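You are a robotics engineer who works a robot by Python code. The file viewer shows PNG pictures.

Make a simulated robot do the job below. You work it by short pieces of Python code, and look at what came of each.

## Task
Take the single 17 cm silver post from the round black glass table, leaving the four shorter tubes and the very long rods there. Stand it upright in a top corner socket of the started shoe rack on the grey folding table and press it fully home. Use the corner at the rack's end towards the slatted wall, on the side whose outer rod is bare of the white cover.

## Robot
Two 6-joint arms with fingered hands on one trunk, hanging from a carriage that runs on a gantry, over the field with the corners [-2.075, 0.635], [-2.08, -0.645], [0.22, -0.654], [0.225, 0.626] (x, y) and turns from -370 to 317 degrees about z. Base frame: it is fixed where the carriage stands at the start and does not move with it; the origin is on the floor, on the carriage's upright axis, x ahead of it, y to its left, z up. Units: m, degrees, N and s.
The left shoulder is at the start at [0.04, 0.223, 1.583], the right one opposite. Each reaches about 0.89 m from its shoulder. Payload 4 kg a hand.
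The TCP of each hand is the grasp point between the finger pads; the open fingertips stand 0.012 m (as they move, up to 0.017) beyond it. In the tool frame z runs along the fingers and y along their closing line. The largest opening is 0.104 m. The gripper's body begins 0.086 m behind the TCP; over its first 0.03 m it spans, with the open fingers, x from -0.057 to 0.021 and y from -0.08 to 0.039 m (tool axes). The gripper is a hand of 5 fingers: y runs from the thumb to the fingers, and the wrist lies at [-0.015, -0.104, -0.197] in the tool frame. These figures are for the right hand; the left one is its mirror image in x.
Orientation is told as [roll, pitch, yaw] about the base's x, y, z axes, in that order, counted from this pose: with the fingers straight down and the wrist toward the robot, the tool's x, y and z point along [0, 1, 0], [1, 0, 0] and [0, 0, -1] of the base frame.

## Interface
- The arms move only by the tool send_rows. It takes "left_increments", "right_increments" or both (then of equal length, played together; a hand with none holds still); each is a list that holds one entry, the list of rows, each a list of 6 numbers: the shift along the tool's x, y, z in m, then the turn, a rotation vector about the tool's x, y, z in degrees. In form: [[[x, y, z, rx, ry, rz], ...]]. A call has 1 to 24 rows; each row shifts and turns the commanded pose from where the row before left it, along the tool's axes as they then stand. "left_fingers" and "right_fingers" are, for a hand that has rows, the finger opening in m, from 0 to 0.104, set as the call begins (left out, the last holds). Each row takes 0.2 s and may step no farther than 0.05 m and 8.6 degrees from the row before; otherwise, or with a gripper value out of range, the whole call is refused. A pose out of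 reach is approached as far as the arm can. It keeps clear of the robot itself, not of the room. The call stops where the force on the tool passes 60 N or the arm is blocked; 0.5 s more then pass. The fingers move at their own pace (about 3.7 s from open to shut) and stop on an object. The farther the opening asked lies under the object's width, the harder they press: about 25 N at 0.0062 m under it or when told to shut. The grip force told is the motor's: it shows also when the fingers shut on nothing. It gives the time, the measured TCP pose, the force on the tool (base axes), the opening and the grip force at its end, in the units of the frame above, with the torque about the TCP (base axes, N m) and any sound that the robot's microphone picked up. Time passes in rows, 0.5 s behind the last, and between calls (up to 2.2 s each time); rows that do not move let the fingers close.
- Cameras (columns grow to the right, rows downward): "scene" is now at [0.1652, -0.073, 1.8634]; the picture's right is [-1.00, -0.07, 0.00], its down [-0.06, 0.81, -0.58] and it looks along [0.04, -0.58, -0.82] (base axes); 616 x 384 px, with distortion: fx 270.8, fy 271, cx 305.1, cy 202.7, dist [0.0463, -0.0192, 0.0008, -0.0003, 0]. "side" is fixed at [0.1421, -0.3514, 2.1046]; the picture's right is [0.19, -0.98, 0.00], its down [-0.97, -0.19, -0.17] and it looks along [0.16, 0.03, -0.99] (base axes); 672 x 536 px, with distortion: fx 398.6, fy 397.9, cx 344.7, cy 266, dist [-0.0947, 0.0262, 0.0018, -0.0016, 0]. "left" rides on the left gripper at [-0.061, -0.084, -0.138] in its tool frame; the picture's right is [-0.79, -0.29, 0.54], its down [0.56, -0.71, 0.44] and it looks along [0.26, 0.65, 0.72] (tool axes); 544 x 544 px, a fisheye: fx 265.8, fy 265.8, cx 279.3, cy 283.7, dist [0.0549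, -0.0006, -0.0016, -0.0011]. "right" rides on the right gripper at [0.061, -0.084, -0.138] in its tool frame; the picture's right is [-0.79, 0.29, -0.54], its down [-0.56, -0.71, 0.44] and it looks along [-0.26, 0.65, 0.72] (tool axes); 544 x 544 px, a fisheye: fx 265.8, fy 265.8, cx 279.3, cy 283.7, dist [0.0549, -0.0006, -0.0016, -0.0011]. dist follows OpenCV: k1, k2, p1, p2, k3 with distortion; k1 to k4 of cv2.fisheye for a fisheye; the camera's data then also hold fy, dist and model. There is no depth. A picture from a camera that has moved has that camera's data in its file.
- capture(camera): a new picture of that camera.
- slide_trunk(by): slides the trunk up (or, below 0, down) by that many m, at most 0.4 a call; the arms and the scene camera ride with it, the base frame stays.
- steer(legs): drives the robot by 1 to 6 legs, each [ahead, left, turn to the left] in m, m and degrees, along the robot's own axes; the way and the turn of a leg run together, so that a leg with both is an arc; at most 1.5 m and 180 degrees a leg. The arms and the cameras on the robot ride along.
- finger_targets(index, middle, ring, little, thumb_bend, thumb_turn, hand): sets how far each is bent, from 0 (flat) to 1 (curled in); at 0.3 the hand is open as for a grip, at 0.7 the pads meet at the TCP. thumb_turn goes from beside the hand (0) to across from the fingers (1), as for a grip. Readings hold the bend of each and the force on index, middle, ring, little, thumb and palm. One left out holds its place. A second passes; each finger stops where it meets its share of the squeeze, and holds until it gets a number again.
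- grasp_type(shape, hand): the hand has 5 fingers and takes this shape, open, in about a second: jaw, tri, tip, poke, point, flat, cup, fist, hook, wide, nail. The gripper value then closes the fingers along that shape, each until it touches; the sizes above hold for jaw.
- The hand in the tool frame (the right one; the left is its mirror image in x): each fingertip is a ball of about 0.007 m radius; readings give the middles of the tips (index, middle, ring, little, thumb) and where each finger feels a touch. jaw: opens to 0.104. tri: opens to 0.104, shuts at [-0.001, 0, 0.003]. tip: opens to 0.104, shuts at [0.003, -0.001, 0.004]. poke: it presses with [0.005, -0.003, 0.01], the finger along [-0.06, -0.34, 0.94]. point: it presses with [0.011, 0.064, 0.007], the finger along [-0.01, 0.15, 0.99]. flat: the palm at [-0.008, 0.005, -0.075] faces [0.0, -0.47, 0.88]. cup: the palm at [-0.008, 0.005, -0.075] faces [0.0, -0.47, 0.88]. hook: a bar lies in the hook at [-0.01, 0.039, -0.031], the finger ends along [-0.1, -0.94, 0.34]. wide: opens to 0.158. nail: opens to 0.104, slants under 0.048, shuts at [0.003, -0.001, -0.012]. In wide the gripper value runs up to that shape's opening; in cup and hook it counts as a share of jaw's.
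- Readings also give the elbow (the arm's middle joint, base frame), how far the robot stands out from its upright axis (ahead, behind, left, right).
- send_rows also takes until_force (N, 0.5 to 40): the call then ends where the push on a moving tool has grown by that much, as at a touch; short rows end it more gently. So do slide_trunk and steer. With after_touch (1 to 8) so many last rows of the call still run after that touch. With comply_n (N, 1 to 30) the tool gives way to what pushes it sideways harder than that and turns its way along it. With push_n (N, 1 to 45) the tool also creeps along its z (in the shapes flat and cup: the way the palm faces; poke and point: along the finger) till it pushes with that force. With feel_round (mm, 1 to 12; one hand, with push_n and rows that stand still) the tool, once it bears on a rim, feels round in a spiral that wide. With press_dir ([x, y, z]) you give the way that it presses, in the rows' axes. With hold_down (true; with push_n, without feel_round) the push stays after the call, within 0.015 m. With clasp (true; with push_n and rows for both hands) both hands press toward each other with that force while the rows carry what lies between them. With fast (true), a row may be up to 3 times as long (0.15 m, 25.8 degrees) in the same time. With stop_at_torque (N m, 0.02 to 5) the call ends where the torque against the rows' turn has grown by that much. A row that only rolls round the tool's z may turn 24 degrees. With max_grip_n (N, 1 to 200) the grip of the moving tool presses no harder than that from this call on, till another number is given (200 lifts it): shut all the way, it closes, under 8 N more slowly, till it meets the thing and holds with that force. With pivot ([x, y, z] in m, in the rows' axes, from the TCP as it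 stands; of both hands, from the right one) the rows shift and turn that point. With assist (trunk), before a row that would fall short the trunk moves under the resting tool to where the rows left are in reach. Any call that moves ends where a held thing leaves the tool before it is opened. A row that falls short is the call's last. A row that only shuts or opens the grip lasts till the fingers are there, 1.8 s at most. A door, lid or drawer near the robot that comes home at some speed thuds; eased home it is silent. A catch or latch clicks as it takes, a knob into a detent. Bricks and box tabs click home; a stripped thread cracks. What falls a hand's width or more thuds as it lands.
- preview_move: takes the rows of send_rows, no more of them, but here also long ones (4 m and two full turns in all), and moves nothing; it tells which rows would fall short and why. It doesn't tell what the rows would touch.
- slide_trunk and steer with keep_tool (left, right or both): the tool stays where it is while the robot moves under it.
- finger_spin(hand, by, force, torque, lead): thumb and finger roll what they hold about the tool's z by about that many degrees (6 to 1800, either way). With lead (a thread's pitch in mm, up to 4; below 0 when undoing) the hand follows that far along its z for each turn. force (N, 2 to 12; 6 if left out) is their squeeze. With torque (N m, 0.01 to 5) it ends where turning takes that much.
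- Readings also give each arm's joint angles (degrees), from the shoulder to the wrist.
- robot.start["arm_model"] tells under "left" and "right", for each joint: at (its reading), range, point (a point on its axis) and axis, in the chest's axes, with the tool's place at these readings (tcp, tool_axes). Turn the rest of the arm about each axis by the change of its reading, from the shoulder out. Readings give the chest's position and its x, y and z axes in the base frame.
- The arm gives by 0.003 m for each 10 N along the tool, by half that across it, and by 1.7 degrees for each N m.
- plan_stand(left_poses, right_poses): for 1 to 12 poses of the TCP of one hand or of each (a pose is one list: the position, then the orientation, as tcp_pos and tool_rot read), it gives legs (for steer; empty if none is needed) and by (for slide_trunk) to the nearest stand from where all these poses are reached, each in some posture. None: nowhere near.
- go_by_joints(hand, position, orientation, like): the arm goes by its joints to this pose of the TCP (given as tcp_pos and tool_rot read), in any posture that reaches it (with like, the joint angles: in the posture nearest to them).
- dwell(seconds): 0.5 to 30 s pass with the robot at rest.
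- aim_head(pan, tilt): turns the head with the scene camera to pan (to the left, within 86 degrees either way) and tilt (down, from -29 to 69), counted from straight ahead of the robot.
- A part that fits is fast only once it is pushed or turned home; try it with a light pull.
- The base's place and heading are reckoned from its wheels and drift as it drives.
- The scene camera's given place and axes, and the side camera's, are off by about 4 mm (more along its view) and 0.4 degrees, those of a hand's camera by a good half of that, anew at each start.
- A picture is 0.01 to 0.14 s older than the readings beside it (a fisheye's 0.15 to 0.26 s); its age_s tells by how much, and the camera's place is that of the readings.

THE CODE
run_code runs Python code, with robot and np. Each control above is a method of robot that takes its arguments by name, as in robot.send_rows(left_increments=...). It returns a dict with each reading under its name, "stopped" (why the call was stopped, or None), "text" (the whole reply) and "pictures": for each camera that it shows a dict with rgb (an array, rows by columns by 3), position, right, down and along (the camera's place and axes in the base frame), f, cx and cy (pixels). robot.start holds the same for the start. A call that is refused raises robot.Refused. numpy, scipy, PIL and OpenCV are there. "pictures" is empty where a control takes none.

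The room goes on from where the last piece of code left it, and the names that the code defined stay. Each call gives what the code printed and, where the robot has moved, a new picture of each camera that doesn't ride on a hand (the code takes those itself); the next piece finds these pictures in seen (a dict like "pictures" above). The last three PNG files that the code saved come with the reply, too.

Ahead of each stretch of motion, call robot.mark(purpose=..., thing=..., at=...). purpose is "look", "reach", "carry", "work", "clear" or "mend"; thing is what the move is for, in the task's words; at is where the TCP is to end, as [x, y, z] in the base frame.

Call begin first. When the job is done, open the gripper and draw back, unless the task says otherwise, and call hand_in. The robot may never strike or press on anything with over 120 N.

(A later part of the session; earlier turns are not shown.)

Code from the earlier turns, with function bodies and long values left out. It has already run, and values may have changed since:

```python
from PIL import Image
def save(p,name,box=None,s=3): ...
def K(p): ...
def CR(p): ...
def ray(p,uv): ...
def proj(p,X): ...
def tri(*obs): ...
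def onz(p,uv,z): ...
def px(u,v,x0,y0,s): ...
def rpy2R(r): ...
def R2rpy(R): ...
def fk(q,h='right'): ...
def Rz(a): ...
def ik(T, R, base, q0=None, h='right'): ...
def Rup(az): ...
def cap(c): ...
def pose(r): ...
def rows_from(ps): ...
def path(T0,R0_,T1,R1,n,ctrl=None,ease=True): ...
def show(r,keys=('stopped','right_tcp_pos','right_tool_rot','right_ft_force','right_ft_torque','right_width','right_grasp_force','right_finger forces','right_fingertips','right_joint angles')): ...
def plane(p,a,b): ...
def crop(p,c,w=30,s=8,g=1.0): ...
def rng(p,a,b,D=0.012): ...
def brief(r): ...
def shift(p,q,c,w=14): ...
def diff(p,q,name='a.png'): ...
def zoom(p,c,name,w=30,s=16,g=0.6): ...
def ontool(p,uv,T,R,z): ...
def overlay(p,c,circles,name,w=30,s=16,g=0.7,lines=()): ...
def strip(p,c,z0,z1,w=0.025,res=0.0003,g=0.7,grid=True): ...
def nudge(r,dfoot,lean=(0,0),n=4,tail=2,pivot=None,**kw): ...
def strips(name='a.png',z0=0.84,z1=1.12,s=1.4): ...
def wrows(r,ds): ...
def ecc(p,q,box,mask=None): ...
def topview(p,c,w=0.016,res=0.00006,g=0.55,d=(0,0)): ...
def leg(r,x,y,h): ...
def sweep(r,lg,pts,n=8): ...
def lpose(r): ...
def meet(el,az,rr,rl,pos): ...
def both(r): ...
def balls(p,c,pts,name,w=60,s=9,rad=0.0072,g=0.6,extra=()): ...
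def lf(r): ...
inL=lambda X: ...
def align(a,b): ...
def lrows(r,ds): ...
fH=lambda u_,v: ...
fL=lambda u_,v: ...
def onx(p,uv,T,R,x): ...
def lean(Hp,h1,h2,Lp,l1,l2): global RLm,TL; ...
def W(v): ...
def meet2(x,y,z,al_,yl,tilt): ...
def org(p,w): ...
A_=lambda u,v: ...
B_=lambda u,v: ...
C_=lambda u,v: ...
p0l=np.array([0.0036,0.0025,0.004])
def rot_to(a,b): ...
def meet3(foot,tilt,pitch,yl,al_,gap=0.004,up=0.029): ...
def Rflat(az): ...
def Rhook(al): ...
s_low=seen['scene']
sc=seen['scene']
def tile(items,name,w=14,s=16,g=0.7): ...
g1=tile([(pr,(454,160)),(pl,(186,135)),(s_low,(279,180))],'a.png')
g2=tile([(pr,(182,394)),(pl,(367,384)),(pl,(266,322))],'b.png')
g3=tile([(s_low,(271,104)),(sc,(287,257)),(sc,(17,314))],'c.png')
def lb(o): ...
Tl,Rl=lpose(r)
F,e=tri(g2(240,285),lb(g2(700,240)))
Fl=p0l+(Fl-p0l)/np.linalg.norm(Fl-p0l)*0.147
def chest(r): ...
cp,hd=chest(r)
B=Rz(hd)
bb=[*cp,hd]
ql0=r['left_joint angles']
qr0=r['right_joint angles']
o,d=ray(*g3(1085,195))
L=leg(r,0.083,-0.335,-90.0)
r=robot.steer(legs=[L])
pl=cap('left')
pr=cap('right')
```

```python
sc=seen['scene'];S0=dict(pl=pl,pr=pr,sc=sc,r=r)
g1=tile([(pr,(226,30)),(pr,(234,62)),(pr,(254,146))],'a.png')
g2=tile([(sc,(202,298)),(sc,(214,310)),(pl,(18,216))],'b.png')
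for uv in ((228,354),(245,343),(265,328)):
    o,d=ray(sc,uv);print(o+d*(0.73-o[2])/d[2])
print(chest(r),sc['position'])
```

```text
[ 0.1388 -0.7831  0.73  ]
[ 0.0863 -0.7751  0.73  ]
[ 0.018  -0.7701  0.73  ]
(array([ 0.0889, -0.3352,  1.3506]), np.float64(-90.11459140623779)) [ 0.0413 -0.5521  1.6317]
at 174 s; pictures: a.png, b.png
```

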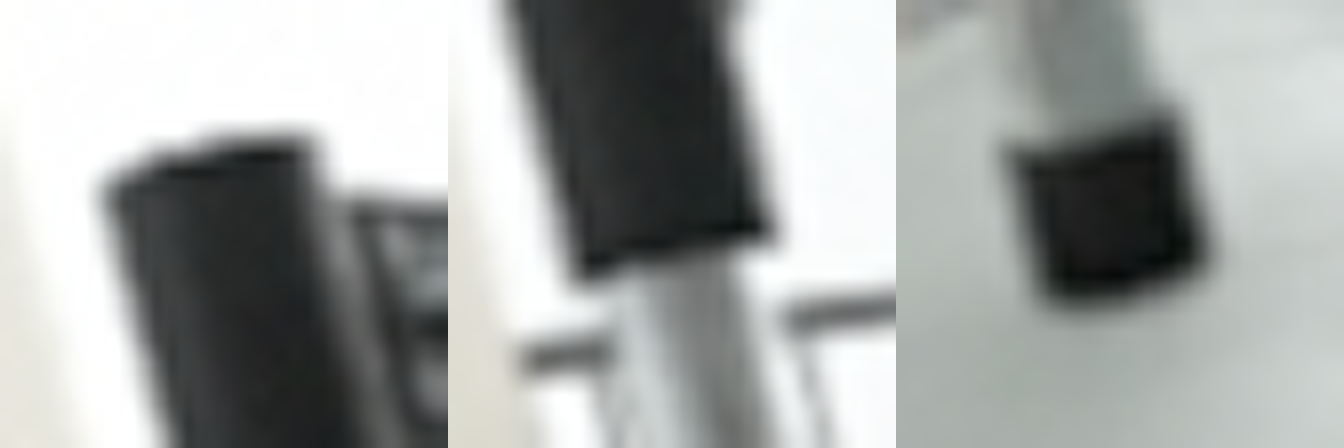

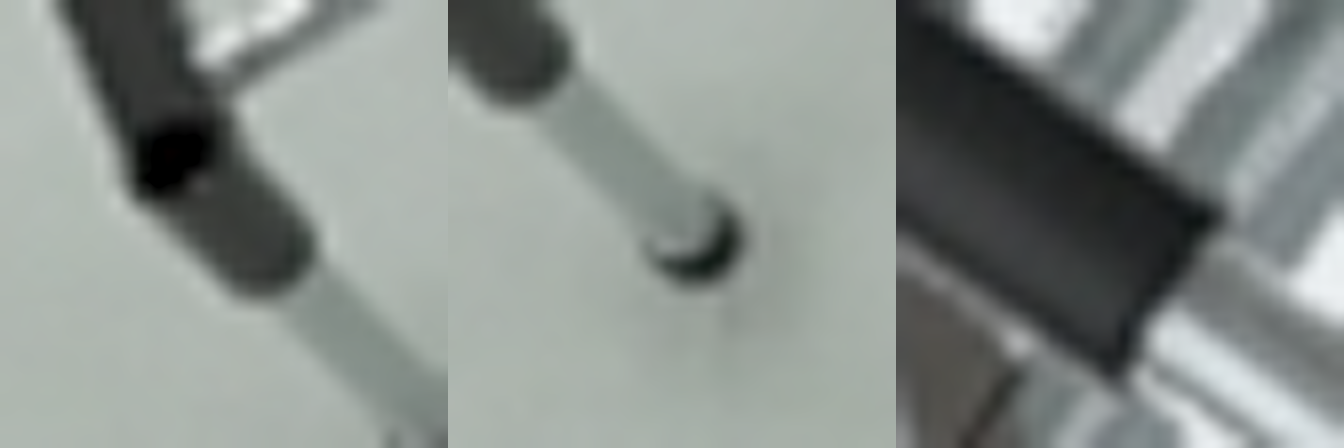

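```python
print('mouth',tri(g1(210,168),g2(175,160)))
print('sleeve bottom',tri(g1(678,265),g2(260,245),lb(g2(1178,298))),tri(g1(678,265),g2(260,245),g2(1178,298)))
print('foot',tri(g1(1132,282),g2(698,242)))
cp,hd=chest(r);B=Rz(hd);bb=[*cp,hd]
a,A,b,Bm,u=meet3([0.478,0.034,0.756],17,-2,-78,112)
TlH,RlH,TrH,RrH=W(a),B@A,W(b),B@Bm
print(u,ik(TlH,RlH,bb,ql0,'left')[0].round(),ik(TrH,RrH,bb,qr0,'right')[0].round(),'thumb',W(b+Bm@[0.05,0.054,-0.043]),'wrist',W(b+Bm@[-0.015,-0.104,-0.197]),'little',W(b+Bm@[-0.061,0.06,-0.03]))
Tl,Rl=lpose(r);Tr,Rr=pose(r)
Tl1=TlH+B@[-0.04,0.025,0.025];Tr1=TrH+B@[0,-0.03,0.02]
psl=path(Tl,Rl,Tl1,RlH,22,ctrl=Tl+B@[0.03,0.01,0.24]);psr=path(Tr,Rr,Tr1,RrH,22,ctrl=Tr+B@[0.02,-0.01,0.22])
q=ql0;q_=qr0
for (T1_,R1_),(T2_,R2_) in list(zip(psl,psr))[::2]:
    q=ik(T1_,R1_,bb,q,'left')[0];q_=ik(T2_,R2_,bb,q_,'right')[0]
    print(q.round(1)[1],(T1_+R1_@Fl).round(3),q_.round(1)[1],(T2_+R2_@[-0.061,0.065,-0.02]).round(3),(T2_+R2_@[0.05,0.06,-0.04]).round(3))
rl,rr=rows_from(psl),rows_from(psr)
print(robot.preview_move(left_increments=[rl],right_increments=[rr])['text'])
```

```text
mouth (array([ 0.1057, -0.9036,  0.92  ]), [np.float64(0.0008582672782811588), np.float64(0.0008582672782811945)])
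sleeve bottom (array([ 0.1049, -0.9054,  0.8674]), [np.float64(0.002248133246497167), np.float64(0.002268408175795237), np.float64(0.003773977760208693)]) (array([ 0.1055, -0.9054,  0.8687]), [np.float64(0.0008589799535211769), np.float64(0.0013537256550358047), np.float64(0.0017775239388760045)])
foot (array([ 0.1066, -0.9057,  0.7508]), [np.float64(0.0006765610220308758), np.float64(0.0006765610220308869)])
[0.08   0.1744 0.9814] [ 15.  -7.   0.  96.  46. -95. -66.] [ 25.  -8.   0.  34.  93. -70. -25.] thumb [ 0.1595 -0.8644  0.8817] wrist [-0.0399 -0.7662  0.8225] little [ 0.1764 -0.8531  0.7716]
-11.4 [ 0.176 -0.631  0.527] -2.3 [-0.057 -0.71   0.675] [ 0.007 -0.705  0.768]
-11.7 [ 0.175 -0.635  0.55 ] -1.4 [-0.055 -0.713  0.694] [ 0.005 -0.708  0.789]
-12.0 [ 0.174 -0.641  0.583] -0.0 [-0.05  -0.718  0.718] [ 0.003 -0.714  0.818]
-12.1 [ 0.173 -0.65   0.621] 1.5 [-0.042 -0.726  0.745] [ 0.004 -0.722  0.848]
-11.8 [ 0.171 -0.661  0.659] 2.6 [-0.028 -0.737  0.77 ] [ 0.009 -0.734  0.877]
-11.0 [ 0.168 -0.676  0.694] 2.8 [-0.008 -0.751  0.79 ] [ 0.019 -0.75   0.9  ]
-9.5 [ 0.164 -0.692  0.724] 1.9 [ 0.017 -0.768  0.804] [ 0.033 -0.77   0.916]
-7.8 [ 0.16  -0.711  0.747] 0.0 [ 0.047 -0.787  0.81 ] [ 0.053 -0.792  0.923]
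-6.0 [ 0.156 -0.73   0.764] -2.1 [ 0.079 -0.807  0.81 ] [ 0.075 -0.815  0.923]
-4.6 [ 0.153 -0.747  0.774] -4.0 [ 0.111 -0.826  0.805] [ 0.099 -0.837  0.917]
-3.6 [ 0.149 -0.763  0.779] -5.4 [ 0.138 -0.842  0.798] [ 0.119 -0.855  0.909]
-3.0 [ 0.147 -0.773  0.781] -6.1 [ 0.158 -0.854  0.792] [ 0.134 -0.869  0.901]
left hand would fall short: row 2, 3, 4, 5, 6, 7, 8, 9, 10 (row 2: the arm would meet the robot's body; short by 0.009 m and 0.0 degrees; another posture of the arm reaches the last pose; with assist the robot looks for a place from which the rows are in reach)
left fingertips at the last pose, as now bent (base frame): [[0.162, -0.777, 0.927], [0.164, -0.793, 0.926], [0.204, -0.805, 0.987], [0.211, -0.82, 0.992], [0.181, -0.778, 0.922]]
right fingertips at the last pose, as now bent (base frame): [[0.09, -0.817, 0.863], [0.087, -0.815, 0.847], [0.08, -0.813, 0.829], [0.083, -0.812, 0.814], [0.129, -0.863, 0.892]]
at 174 s; pictures: scene, side
```

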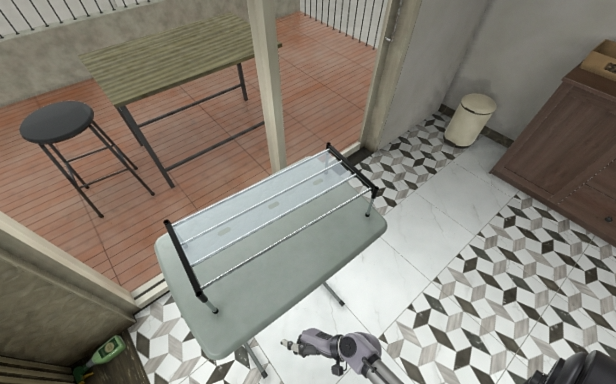

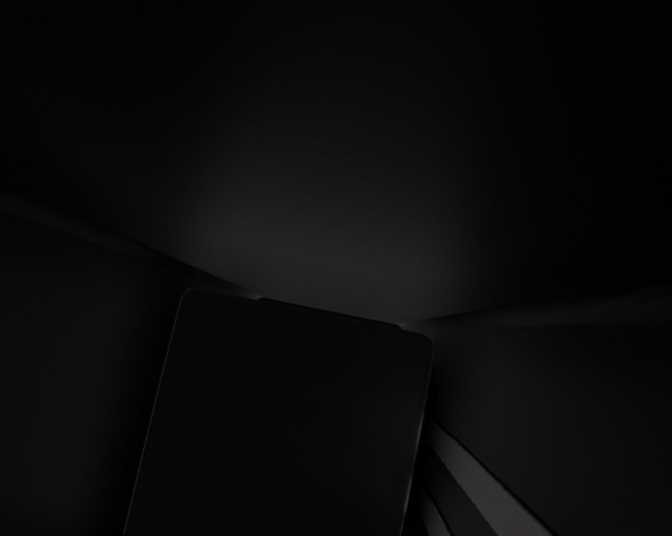

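```python
a,A,b,Bm,u=meet3([0.473,0.036,0.756],17,-2.5,-78,112)
TlH,RlH,TrH,RrH=W(a),B@A,W(b),B@Bm
Tl1=TlH+B@[-0.04,0.028,0.022];Tr1=TrH+B@[-0.003,-0.018,0.015]
psl=path(Tl,Rl,Tl1,RlH,22,ctrl=Tl+B@[0.03,0.045,0.24]);psr=path(Tr,Rr,Tr1,RrH,22,ctrl=Tr+B@[0.01,-0.01,0.22])
rl,rr=rows_from(psl),rows_from(psr)
t=robot.preview_move(left_increments=[rl],right_increments=[rr])['text'];print(t)
if 'would fall short' not in t:
    robot.mark(purpose='mend',thing='17 cm silver post',at=[float(v) for v in Tl1])
    r=robot.send_rows(left_increments=[rl],right_increments=[rr],right_fingers=0.085);both(r);print(r['right_bend'])
    pl=cap('left');pr=cap('right');save(pl,'left.png',s=2);save(pr,'right.png',s=2)
```

```text
every row is in reach
left fingertips at the last pose, as now bent (base frame): [[0.167, -0.771, 0.924], [0.169, -0.787, 0.923], [0.209, -0.798, 0.985], [0.216, -0.813, 0.99], [0.186, -0.772, 0.919]]
right fingertips at the last pose, as now bent (base frame): [[0.104, -0.808, 0.859], [0.101, -0.805, 0.842], [0.094, -0.804, 0.825], [0.097, -0.803, 0.809], [0.144, -0.853, 0.887]]
None ['robot x, y, heading: [0.0894, -0.3294, -90.0]', 'chest position: [0.0891, -0.3351, 1.3506]']
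left tcp_pos [0.1796, -0.7759, 0.9247]
left tool_rot [-1.1, -17.4, -168.3]
left ft_force [0.3, 0.3, 0.1]
left width 0.005
left grasp_force 4.1
left finger forces [0.4, 3.3, 0.0, 0.0, 3.3, 0.0]
left fingertips [[-0.0057, 0.0107, 0.0033], [0.0098, 0.0129, 0.0058], [0.0265, -0.0051, -0.0649], [0.0437, -0.007, -0.0713], [-0.0014, -0.008, 0.0031]]
left touch [[-0.0017, 0.0069, 0.0033], [0.0074, 0.0077, 0.0042], None, None, [-0.0003, -0.0028, 0.0042]]
left joint angles [7.4, -2.1, 0.0, 109.5, 51.6, -97.9, -61.1]
right tcp_pos [0.1662, -0.784, 0.8551]
right tool_rot [93.5, 4.8, -68.3]
right ft_force [0.5, -1.2, -0.6]
right width 0.0322
right grasp_force 0.1
right finger forces [0.0, 0.0, 0.1, 0.1, 0.0, 0.0]
right fingertips [[0.007, 0.0236, -0.0212], [-0.0097, 0.026, -0.0163], [-0.0277, 0.0201, -0.021], [-0.046, 0.0132, -0.0349], [0.0491, 0.048, -0.0419]]
right joint angles [17.3, -7.5, 0.0, 51.2, 89.8, -71.0, -16.3]
[0.72, 0.68, 0.71, 0.74, 0.78, 0.13]
at 179 s; pictures: scene, side, left.png, right.png
```

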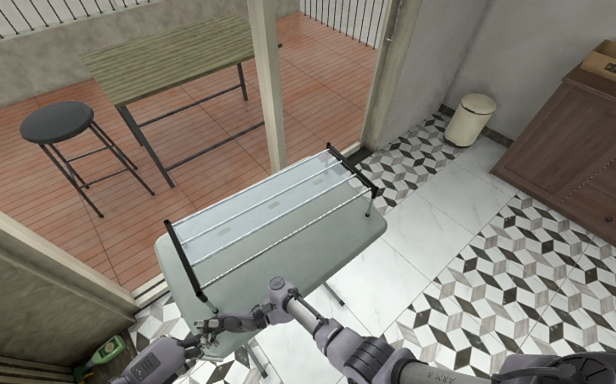

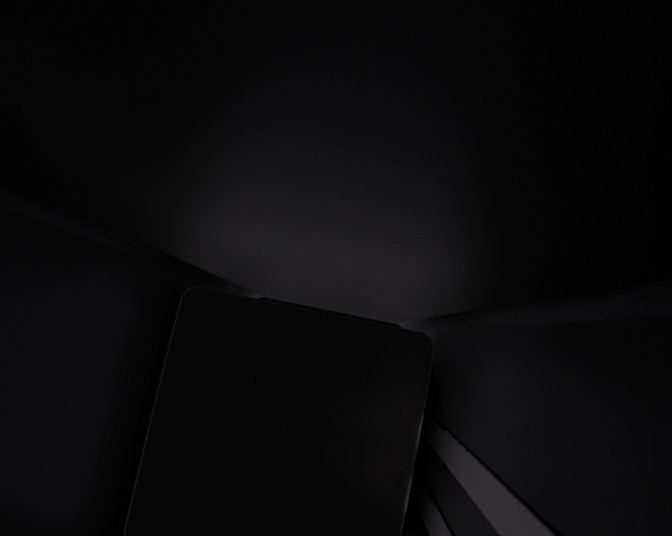

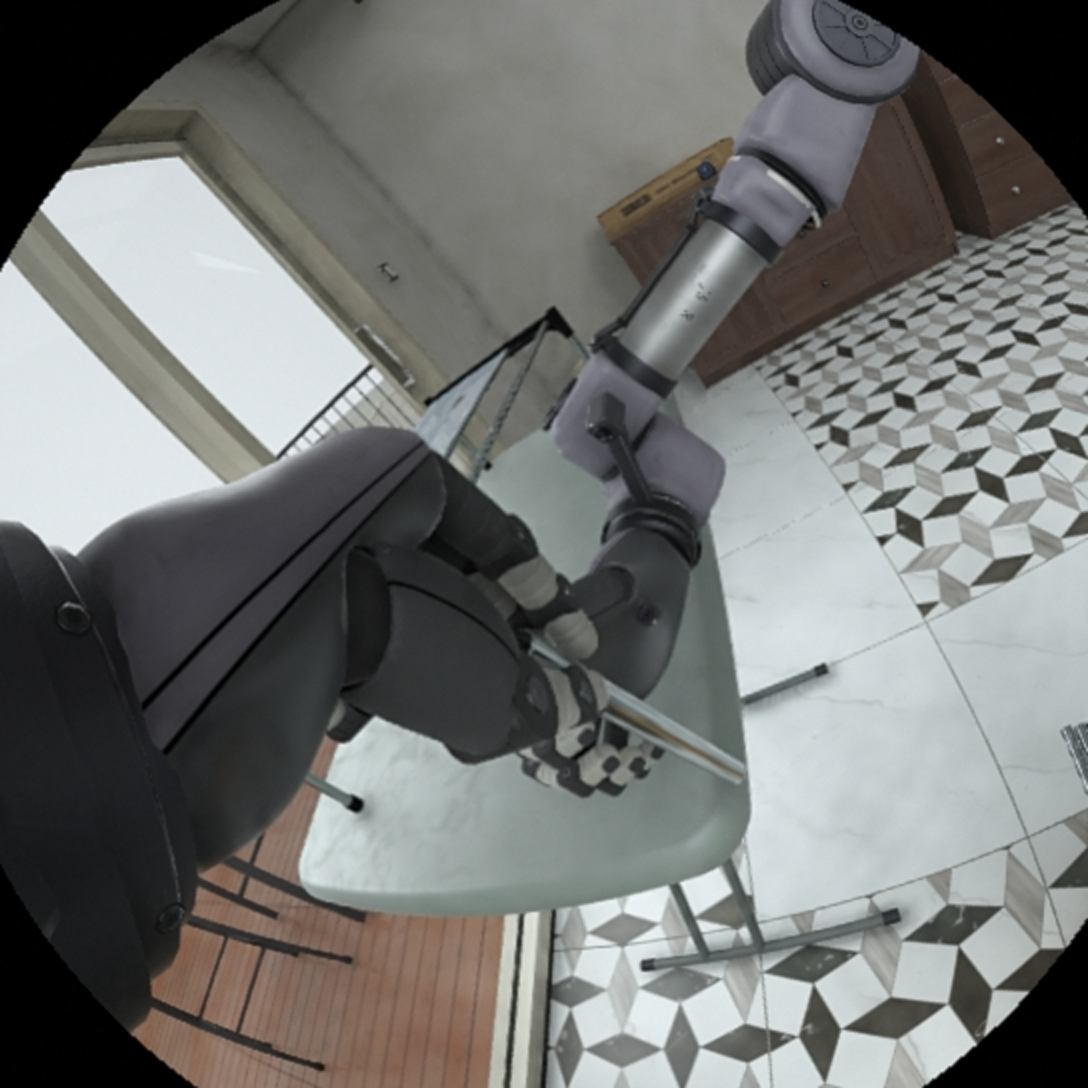

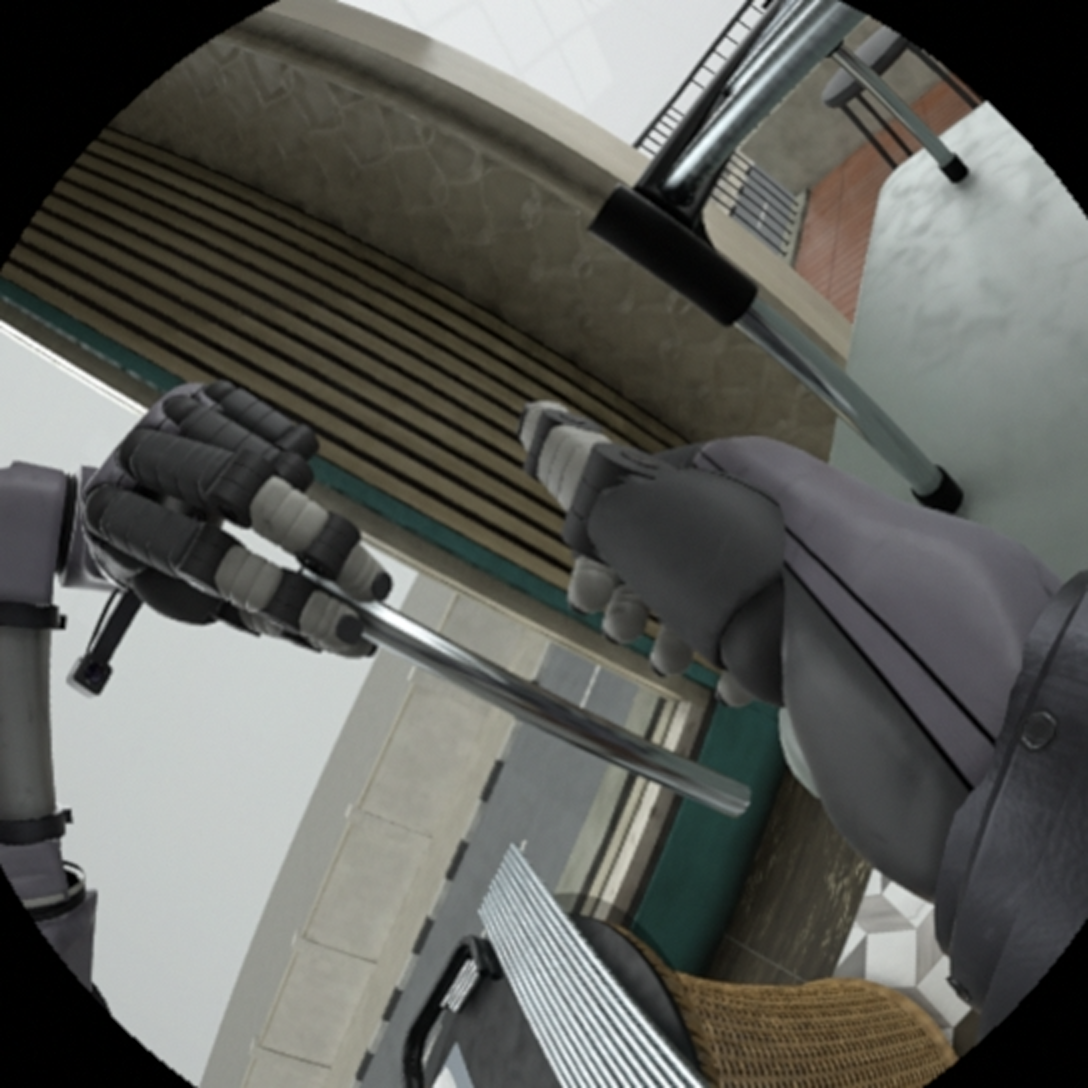

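```python
S1=dict(pl=pl,pr=pr,sc=seen['scene'],r=r);m0r=g1(210,168);b0r=g1(678,265);f0r=g1(1132,282);m0s=g2(175,160)
g3=tile([(pr,(370,400)),(pl,(367,386)),(pr,(153,285))],'a.png')
g4=tile([(pr,(303,104)),(pr,(371,153)),(pr,(470,246))],'b.png',w=20,s=12)
```

```text
at 179 s; pictures: a.png, b.png
```

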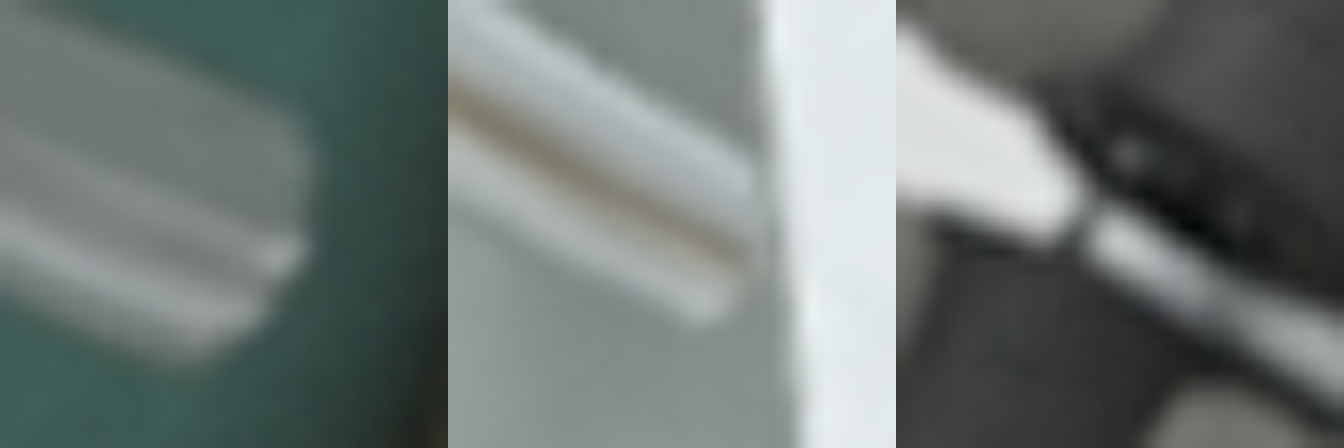

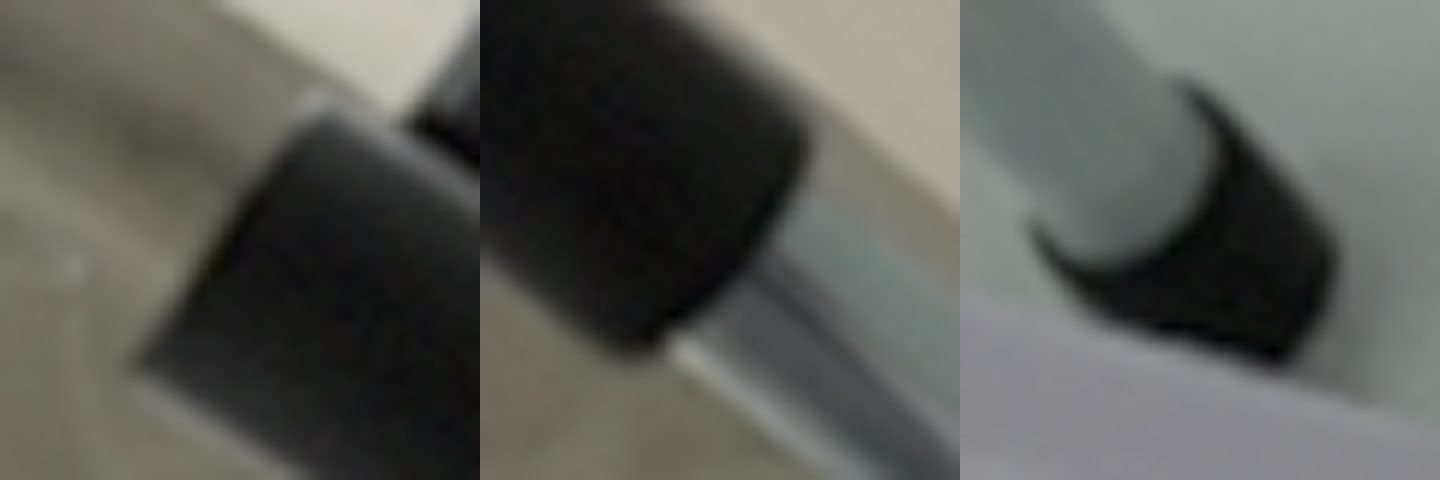

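```python
m1r=g4(222,228);b1r=g4(706,237);f1r=g4(1238,282)
print('mouth',tri(m0r,m1r),tri(m0r,m1r,m0s));print('bottom',tri(b0r,b1r));print('foot',tri(f0r,f1r))
Tl,Rl=lpose(r);Tr,Rr=pose(r)
for o in (lb(g3(705,245)),g3(705,245)):
    F,e=tri(g3(232,238),o);print('post foot',F,e,Rl.T@(F-Tl))
F,e=tri(g3(232,238),lb(g3(705,245)))
Fl=Rl.T@(F-Tl);dl=(Fl-p0l)/np.linalg.norm(Fl-p0l)
print('top px',proj(pr,Tl+Rl@(Fl-0.17*dl)),g3(1075,245)[1])
cp,hd=chest(r);B=Rz(hd);bb=[*cp,hd]
a,A,b,Bm,u=meet3([0.473,0.038,0.755],17,-1.5,-78,112,gap=0.004,up=0.029)
TlH,RlH,TrH,RrH=W(a),B@A,W(b),B@Bm
print(u,ik(TlH,RlH,bb,r['left_joint angles'],'left')[0].round(1),ik(TrH,RrH,bb,r['right_joint angles'],'right')[0].round(1),TlH,TrH)
psl=path(Tl,Rl,TlH,RlH,12,ctrl=(Tl+TlH)/2+B@[-0.01,-0.012,0]);psr=path(Tr,Rr,TrH,RrH,12)
tips=np.array(r['right_fingertips']);ltips=np.array(r['left_fingertips'])
for (T1_,R1_),(T2_,R2_) in list(zip(psl,psr))[::2]:
    f_=R2_.T@(T1_+R1_@Fl-T2_);d_=-R2_.T@R1_@dl
    at=lambda x:(f_+d_*(x-f_[0])/d_[0])
    print(f_.round(3),at(0.042).round(3),at(-0.046).round(3),(np.linalg.norm(np.cross(tips-f_,d_),axis=1)-0.0133).round(3),((T1_+ltips[[0,1,4]]@R1_.T-T2_)@R2_).round(3).tolist())
```

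```text
mouth (array([ 0.1013, -0.8974,  0.9182]), [np.float64(0.0006460068052395442), np.float64(0.0006460068052395125)]) (array([ 0.1057, -0.9039,  0.919 ]), [np.float64(0.0013964699445635918), np.float64(0.0011478208683727057), np.float64(0.0008576924305284436)])
bottom (array([ 0.101 , -0.8966,  0.8687]), [np.float64(0.0005121507311567873), np.float64(0.0005121507311567551)])
foot (array([ 0.1035, -0.9015,  0.7521]), [np.float64(0.00031154606163550573), np.float64(0.0003115460616355498)])
post foot [ 0.1514 -0.7699  0.774 ] [np.float64(0.0006897637346121472), np.float64(0.0006897637346121409)] [-0.0087 -0.0199  0.1519]
post foot [ 0.1509 -0.7712  0.775 ] [np.float64(0.0006620121173647491), np.float64(0.0006620121173649436)] [-0.0075 -0.0188  0.1512]
top px [[151.2054 285.0188]] (149.71875, 285.84375)
[0.0853 0.1648 0.9826] [ 14.3  -6.3   0.   96.9  46.8 -95.3 -65.1] [ 23.2  -8.5   0.   38.1  92.6 -69.6 -23.4] [ 0.1537 -0.8169  0.9057] [ 0.185  -0.7891  0.8424]
[-0.082 -0.012 -0.014] [ 0.042 -0.006  0.011] [-0.046 -0.01  -0.007] [0.027 0.025 0.021 0.023 0.063] [[0.068, -0.016, 0.01], [0.068, -0.001, 0.004], [0.062, -0.008, 0.026]]
[-0.082 -0.013 -0.021] [ 0.042 -0.007  0.003] [-0.046 -0.011 -0.014] [0.023 0.023 0.019 0.019 0.058] [[0.068, -0.017, 0.002], [0.067, -0.002, -0.003], [0.062, -0.009, 0.019]]
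[-0.082 -0.013 -0.032] [ 0.042 -0.007 -0.008] [-0.046 -0.011 -0.025] [0.02  0.022 0.017 0.013 0.052] [[0.067, -0.017, -0.009], [0.067, -0.002, -0.015], [0.062, -0.009, 0.007]]
[-0.083 -0.01  -0.045] [ 0.042 -0.005 -0.02 ] [-0.046 -0.009 -0.037] [0.017 0.022 0.017 0.009 0.044] [[0.067, -0.015, -0.021], [0.067, 0.0, -0.027], [0.061, -0.007, -0.005]]
[-0.083 -0.006 -0.055] [ 0.042 -0.    -0.031] [-0.046 -0.004 -0.048] [0.017 0.024 0.019 0.008 0.036] [[0.067, -0.01, -0.032], [0.067, 0.005, -0.038], [0.061, -0.002, -0.015]]
[-0.083  0.    -0.063] [ 0.042  0.006 -0.039] [-0.046  0.002 -0.056] [0.017 0.026 0.022 0.01  0.029] [[0.067, -0.004, -0.04], [0.067, 0.011, -0.046], [0.061, 0.004, -0.023]]
[-0.083  0.005 -0.068] [ 0.042  0.01  -0.043] [-0.046  0.006 -0.061] [0.019 0.027 0.024 0.013 0.024] [[0.067, 0.001, -0.045], [0.067, 0.016, -0.05], [0.061, 0.008, -0.028]]
at 179 s; pictures: none, as the robot has not moved
```

```python
a,A,b,Bm,u=meet3([0.474,0.038,0.7555],17,-1.5,-78,112,gap=0.004,up=0.0265)
TlH,RlH,TrH,RrH=W(a),B@A,W(b),B@Bm
psl=path(Tl,Rl,TlH,RlH,12,ctrl=(Tl+TlH)/2+B@[-0.006,-0.008,0]);psr=path(Tr,Rr,TrH,RrH,12)
rl,rr=rows_from(psl),rows_from(psr)
t=robot.preview_move(left_increments=[rl],right_increments=[rr])['text'];print(t)
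if 'would fall short' not in t:
    robot.mark(purpose='mend',thing='17 cm silver post',at=[float(v) for v in TlH])
    r=robot.send_rows(left_increments=[rl],right_increments=[rr]);both(r)
    pl=cap('left');pr=cap('right');save(pl,'left.png',(200,240,440,470),4);save(pr,'right.png',s=2);save(cap('scene'),'scene.png',(170,270,290,384),8)
```

```text
every row is in reach
left fingertips at the last pose, as now bent (base frame): [[0.141, -0.813, 0.906], [0.143, -0.829, 0.904], [0.183, -0.841, 0.966], [0.19, -0.856, 0.971], [0.16, -0.814, 0.901]]
right fingertips at the last pose, as now bent (base frame): [[0.173, -0.821, 0.85], [0.179, -0.82, 0.832], [0.173, -0.814, 0.814], [0.158, -0.81, 0.796], [0.161, -0.856, 0.887]]
None ['robot x, y, heading: [0.0894, -0.3294, -90.0]', 'chest position: [0.0891, -0.3351, 1.3506]']
left tcp_pos [0.154, -0.8168, 0.9063]
left tool_rot [-2.0, -16.5, -168.0]
left ft_force [-0.1, 0.3, 0.5]
left width 0.005
left grasp_force 3.8
left finger forces [0.4, 3.3, 0.0, 0.0, 3.3, 0.0]
left fingertips [[-0.0057, 0.0107, 0.0033], [0.0098, 0.0129, 0.0058], [0.0265, -0.0051, -0.0649], [0.0437, -0.007, -0.0713], [-0.0014, -0.008, 0.0031]]
left touch [[-0.0009, 0.0067, 0.0044], [0.0068, 0.008, 0.0036], None, None, [-0.0004, -0.0031, 0.0037]]
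left joint angles [14.2, -6.4, 0.0, 97.3, 46.2, -95.5, -65.0]
right tcp_pos [0.1842, -0.7904, 0.8459]
right tool_rot [94.1, 5.5, -68.9]
right ft_force [-0.3, 1.2, 0.3]
right width 0.0322
right grasp_force 0.1
right finger forces [0.0, 0.2, 0.0, 0.0, 0.0, 0.1]
right fingertips [[0.007, 0.0236, -0.0212], [-0.0097, 0.026, -0.0163], [-0.0277, 0.0201, -0.021], [-0.046, 0.0132, -0.0349], [0.0491, 0.048, -0.0419]]
right joint angles [22.1, -8.6, 0.0, 40.7, 91.9, -69.4, -21.7]
at 182 s; pictures: scene, side, left.png, right.png, scene.png
```

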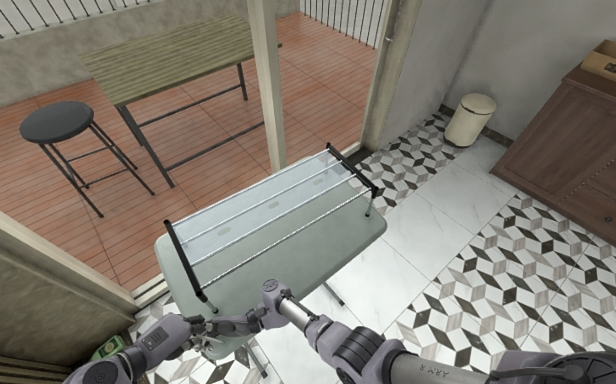

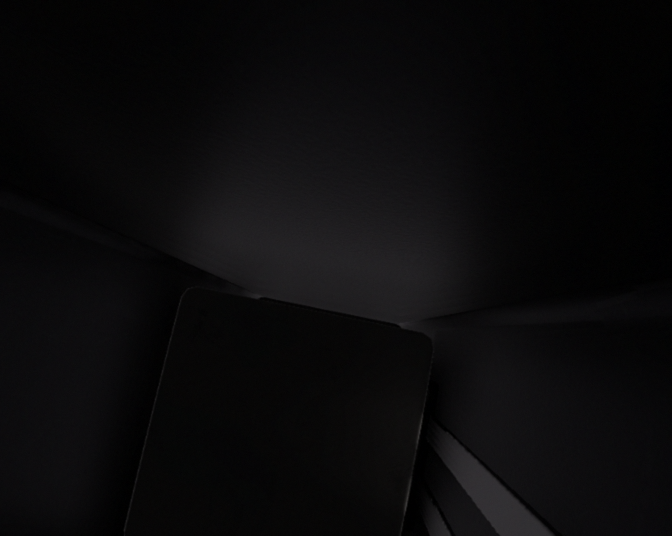

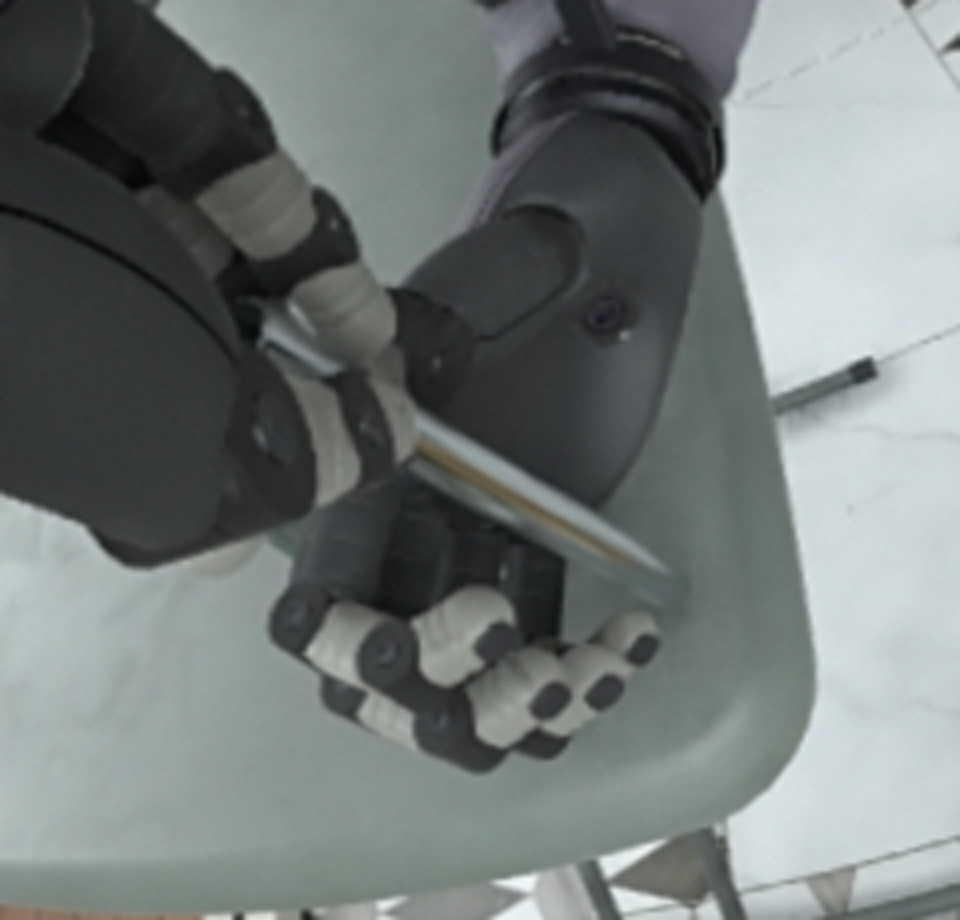

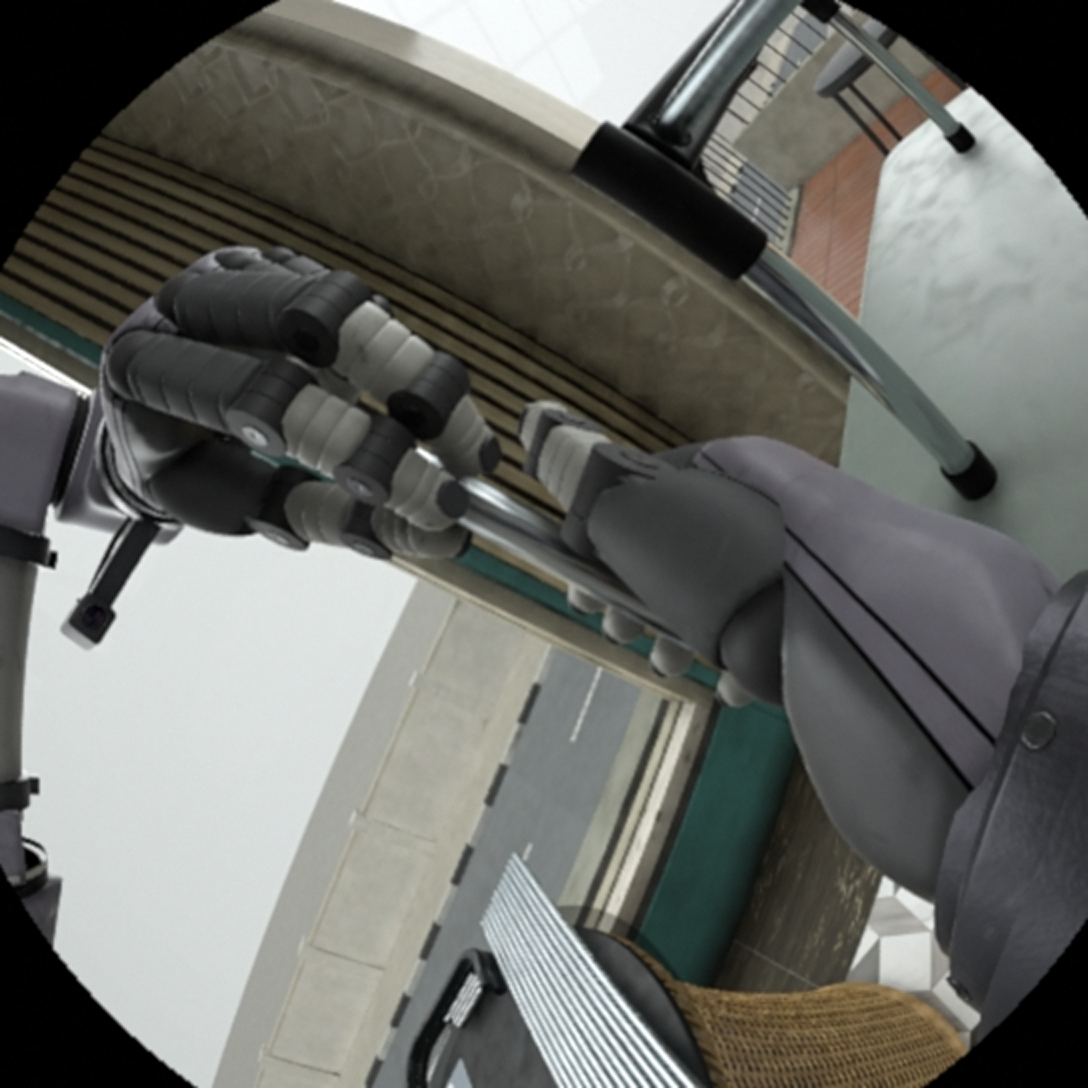

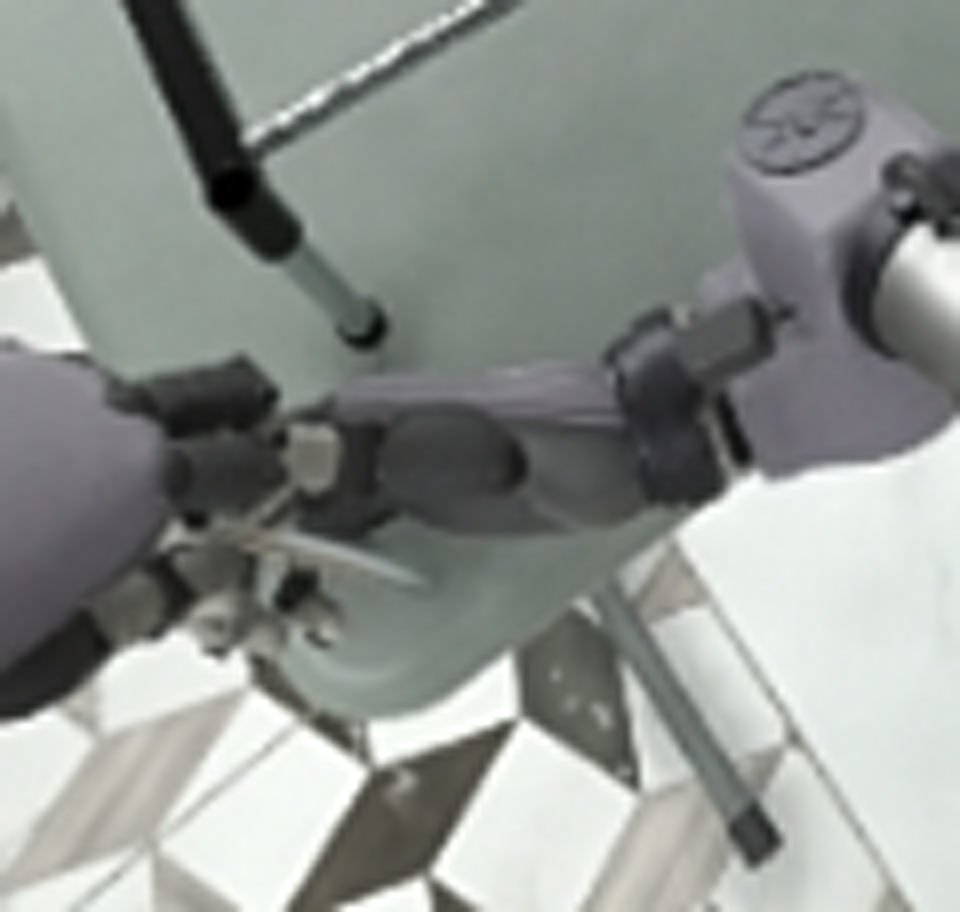

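```python
S2=dict(pl=pl,pr=pr,r=r)
def inR(r):
    Tl,Rl=lpose(r);Tr,Rr=pose(r);f_=Rr.T@(Tl+Rl@Fl-Tr);d_=-Rr.T@Rl@dl
    return f_.round(4),[(f_+d_*(x-f_[0])/d_[0]).round(4) for x in (0.042,0.007,-0.046)]
print(inR(r))
robot.mark(purpose='mend',thing='17 cm silver post',at=[0.184,-0.785,0.845])
r=robot.send_rows(right_increments=[[[-0.00025,-0.0012,0.0004,0,0,0]]*4+[[0]*6]*3],right_fingers=0.05);both(r);print(inR(r))
pl=cap('left');pr=cap('right');save(pl,'left.png',(200,240,440,470),4);save(pr,'right.png',(170,160,420,390),4);save(cap('scene'),'scene.png',(170,270,290,384),8)
```

```text
(array([-0.086 ,  0.0049, -0.0654]), [array([ 0.042 ,  0.0102, -0.0411]), array([ 0.007 ,  0.0088, -0.0478]), array([-0.046 ,  0.0066, -0.0578])])
None ['robot x, y, heading: [0.0894, -0.3294, -90.0]', 'chest position: [0.0891, -0.3352, 1.3506]']
left tcp_pos [0.154, -0.8169, 0.9064]
left tool_rot [-1.9, -16.6, -168.0]
left ft_force [0.1, 0.8, 0.2]
left mean force [-0.17, 0.11, 0.05]
left width 0.005
left grasp_force 3.5
left finger forces [0.4, 3.3, 0.1, 0.0, 3.4, 0.0]
left fingertips [[-0.0057, 0.0107, 0.0033], [0.0098, 0.0129, 0.0058], [0.0265, -0.0051, -0.0649], [0.0437, -0.007, -0.0713], [-0.0014, -0.008, 0.0031]]
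left touch [[-0.002, 0.0064, 0.004], [0.0064, 0.0089, 0.0043], None, None, [0.0002, -0.0029, 0.0039]]
left joint angles [14.2, -6.4, 0.0, 97.3, 46.2, -95.4, -65.0]
right tcp_pos [0.1841, -0.7842, 0.8451]
right tool_rot [94.1, 5.5, -68.9]
right ft_force [0.3, 0.0, 1.2]
right mean force [0.13, -0.29, -0.06]
right width 0.0191
right grasp_force 0.1
right finger forces [0.0, 0.1, 0.1, 0.0, 0.0, 0.0]
right fingertips [[0.0067, 0.0107, -0.0339], [-0.0099, 0.0119, -0.0299], [-0.0271, 0.0087, -0.0347], [-0.0452, 0.0043, -0.0462], [0.0491, 0.048, -0.0419]]
right joint angles [20.4, -8.7, 0.0, 43.3, 91.3, -69.5, -20.6]
(array([-0.0843,  0.0109, -0.0678]), [array([ 0.042 ,  0.016 , -0.0436]), array([ 0.007 ,  0.0146, -0.0503]), array([-0.046 ,  0.0124, -0.0604])])
at 183 s; pictures: scene, side, left.png, right.png, scene.png
```

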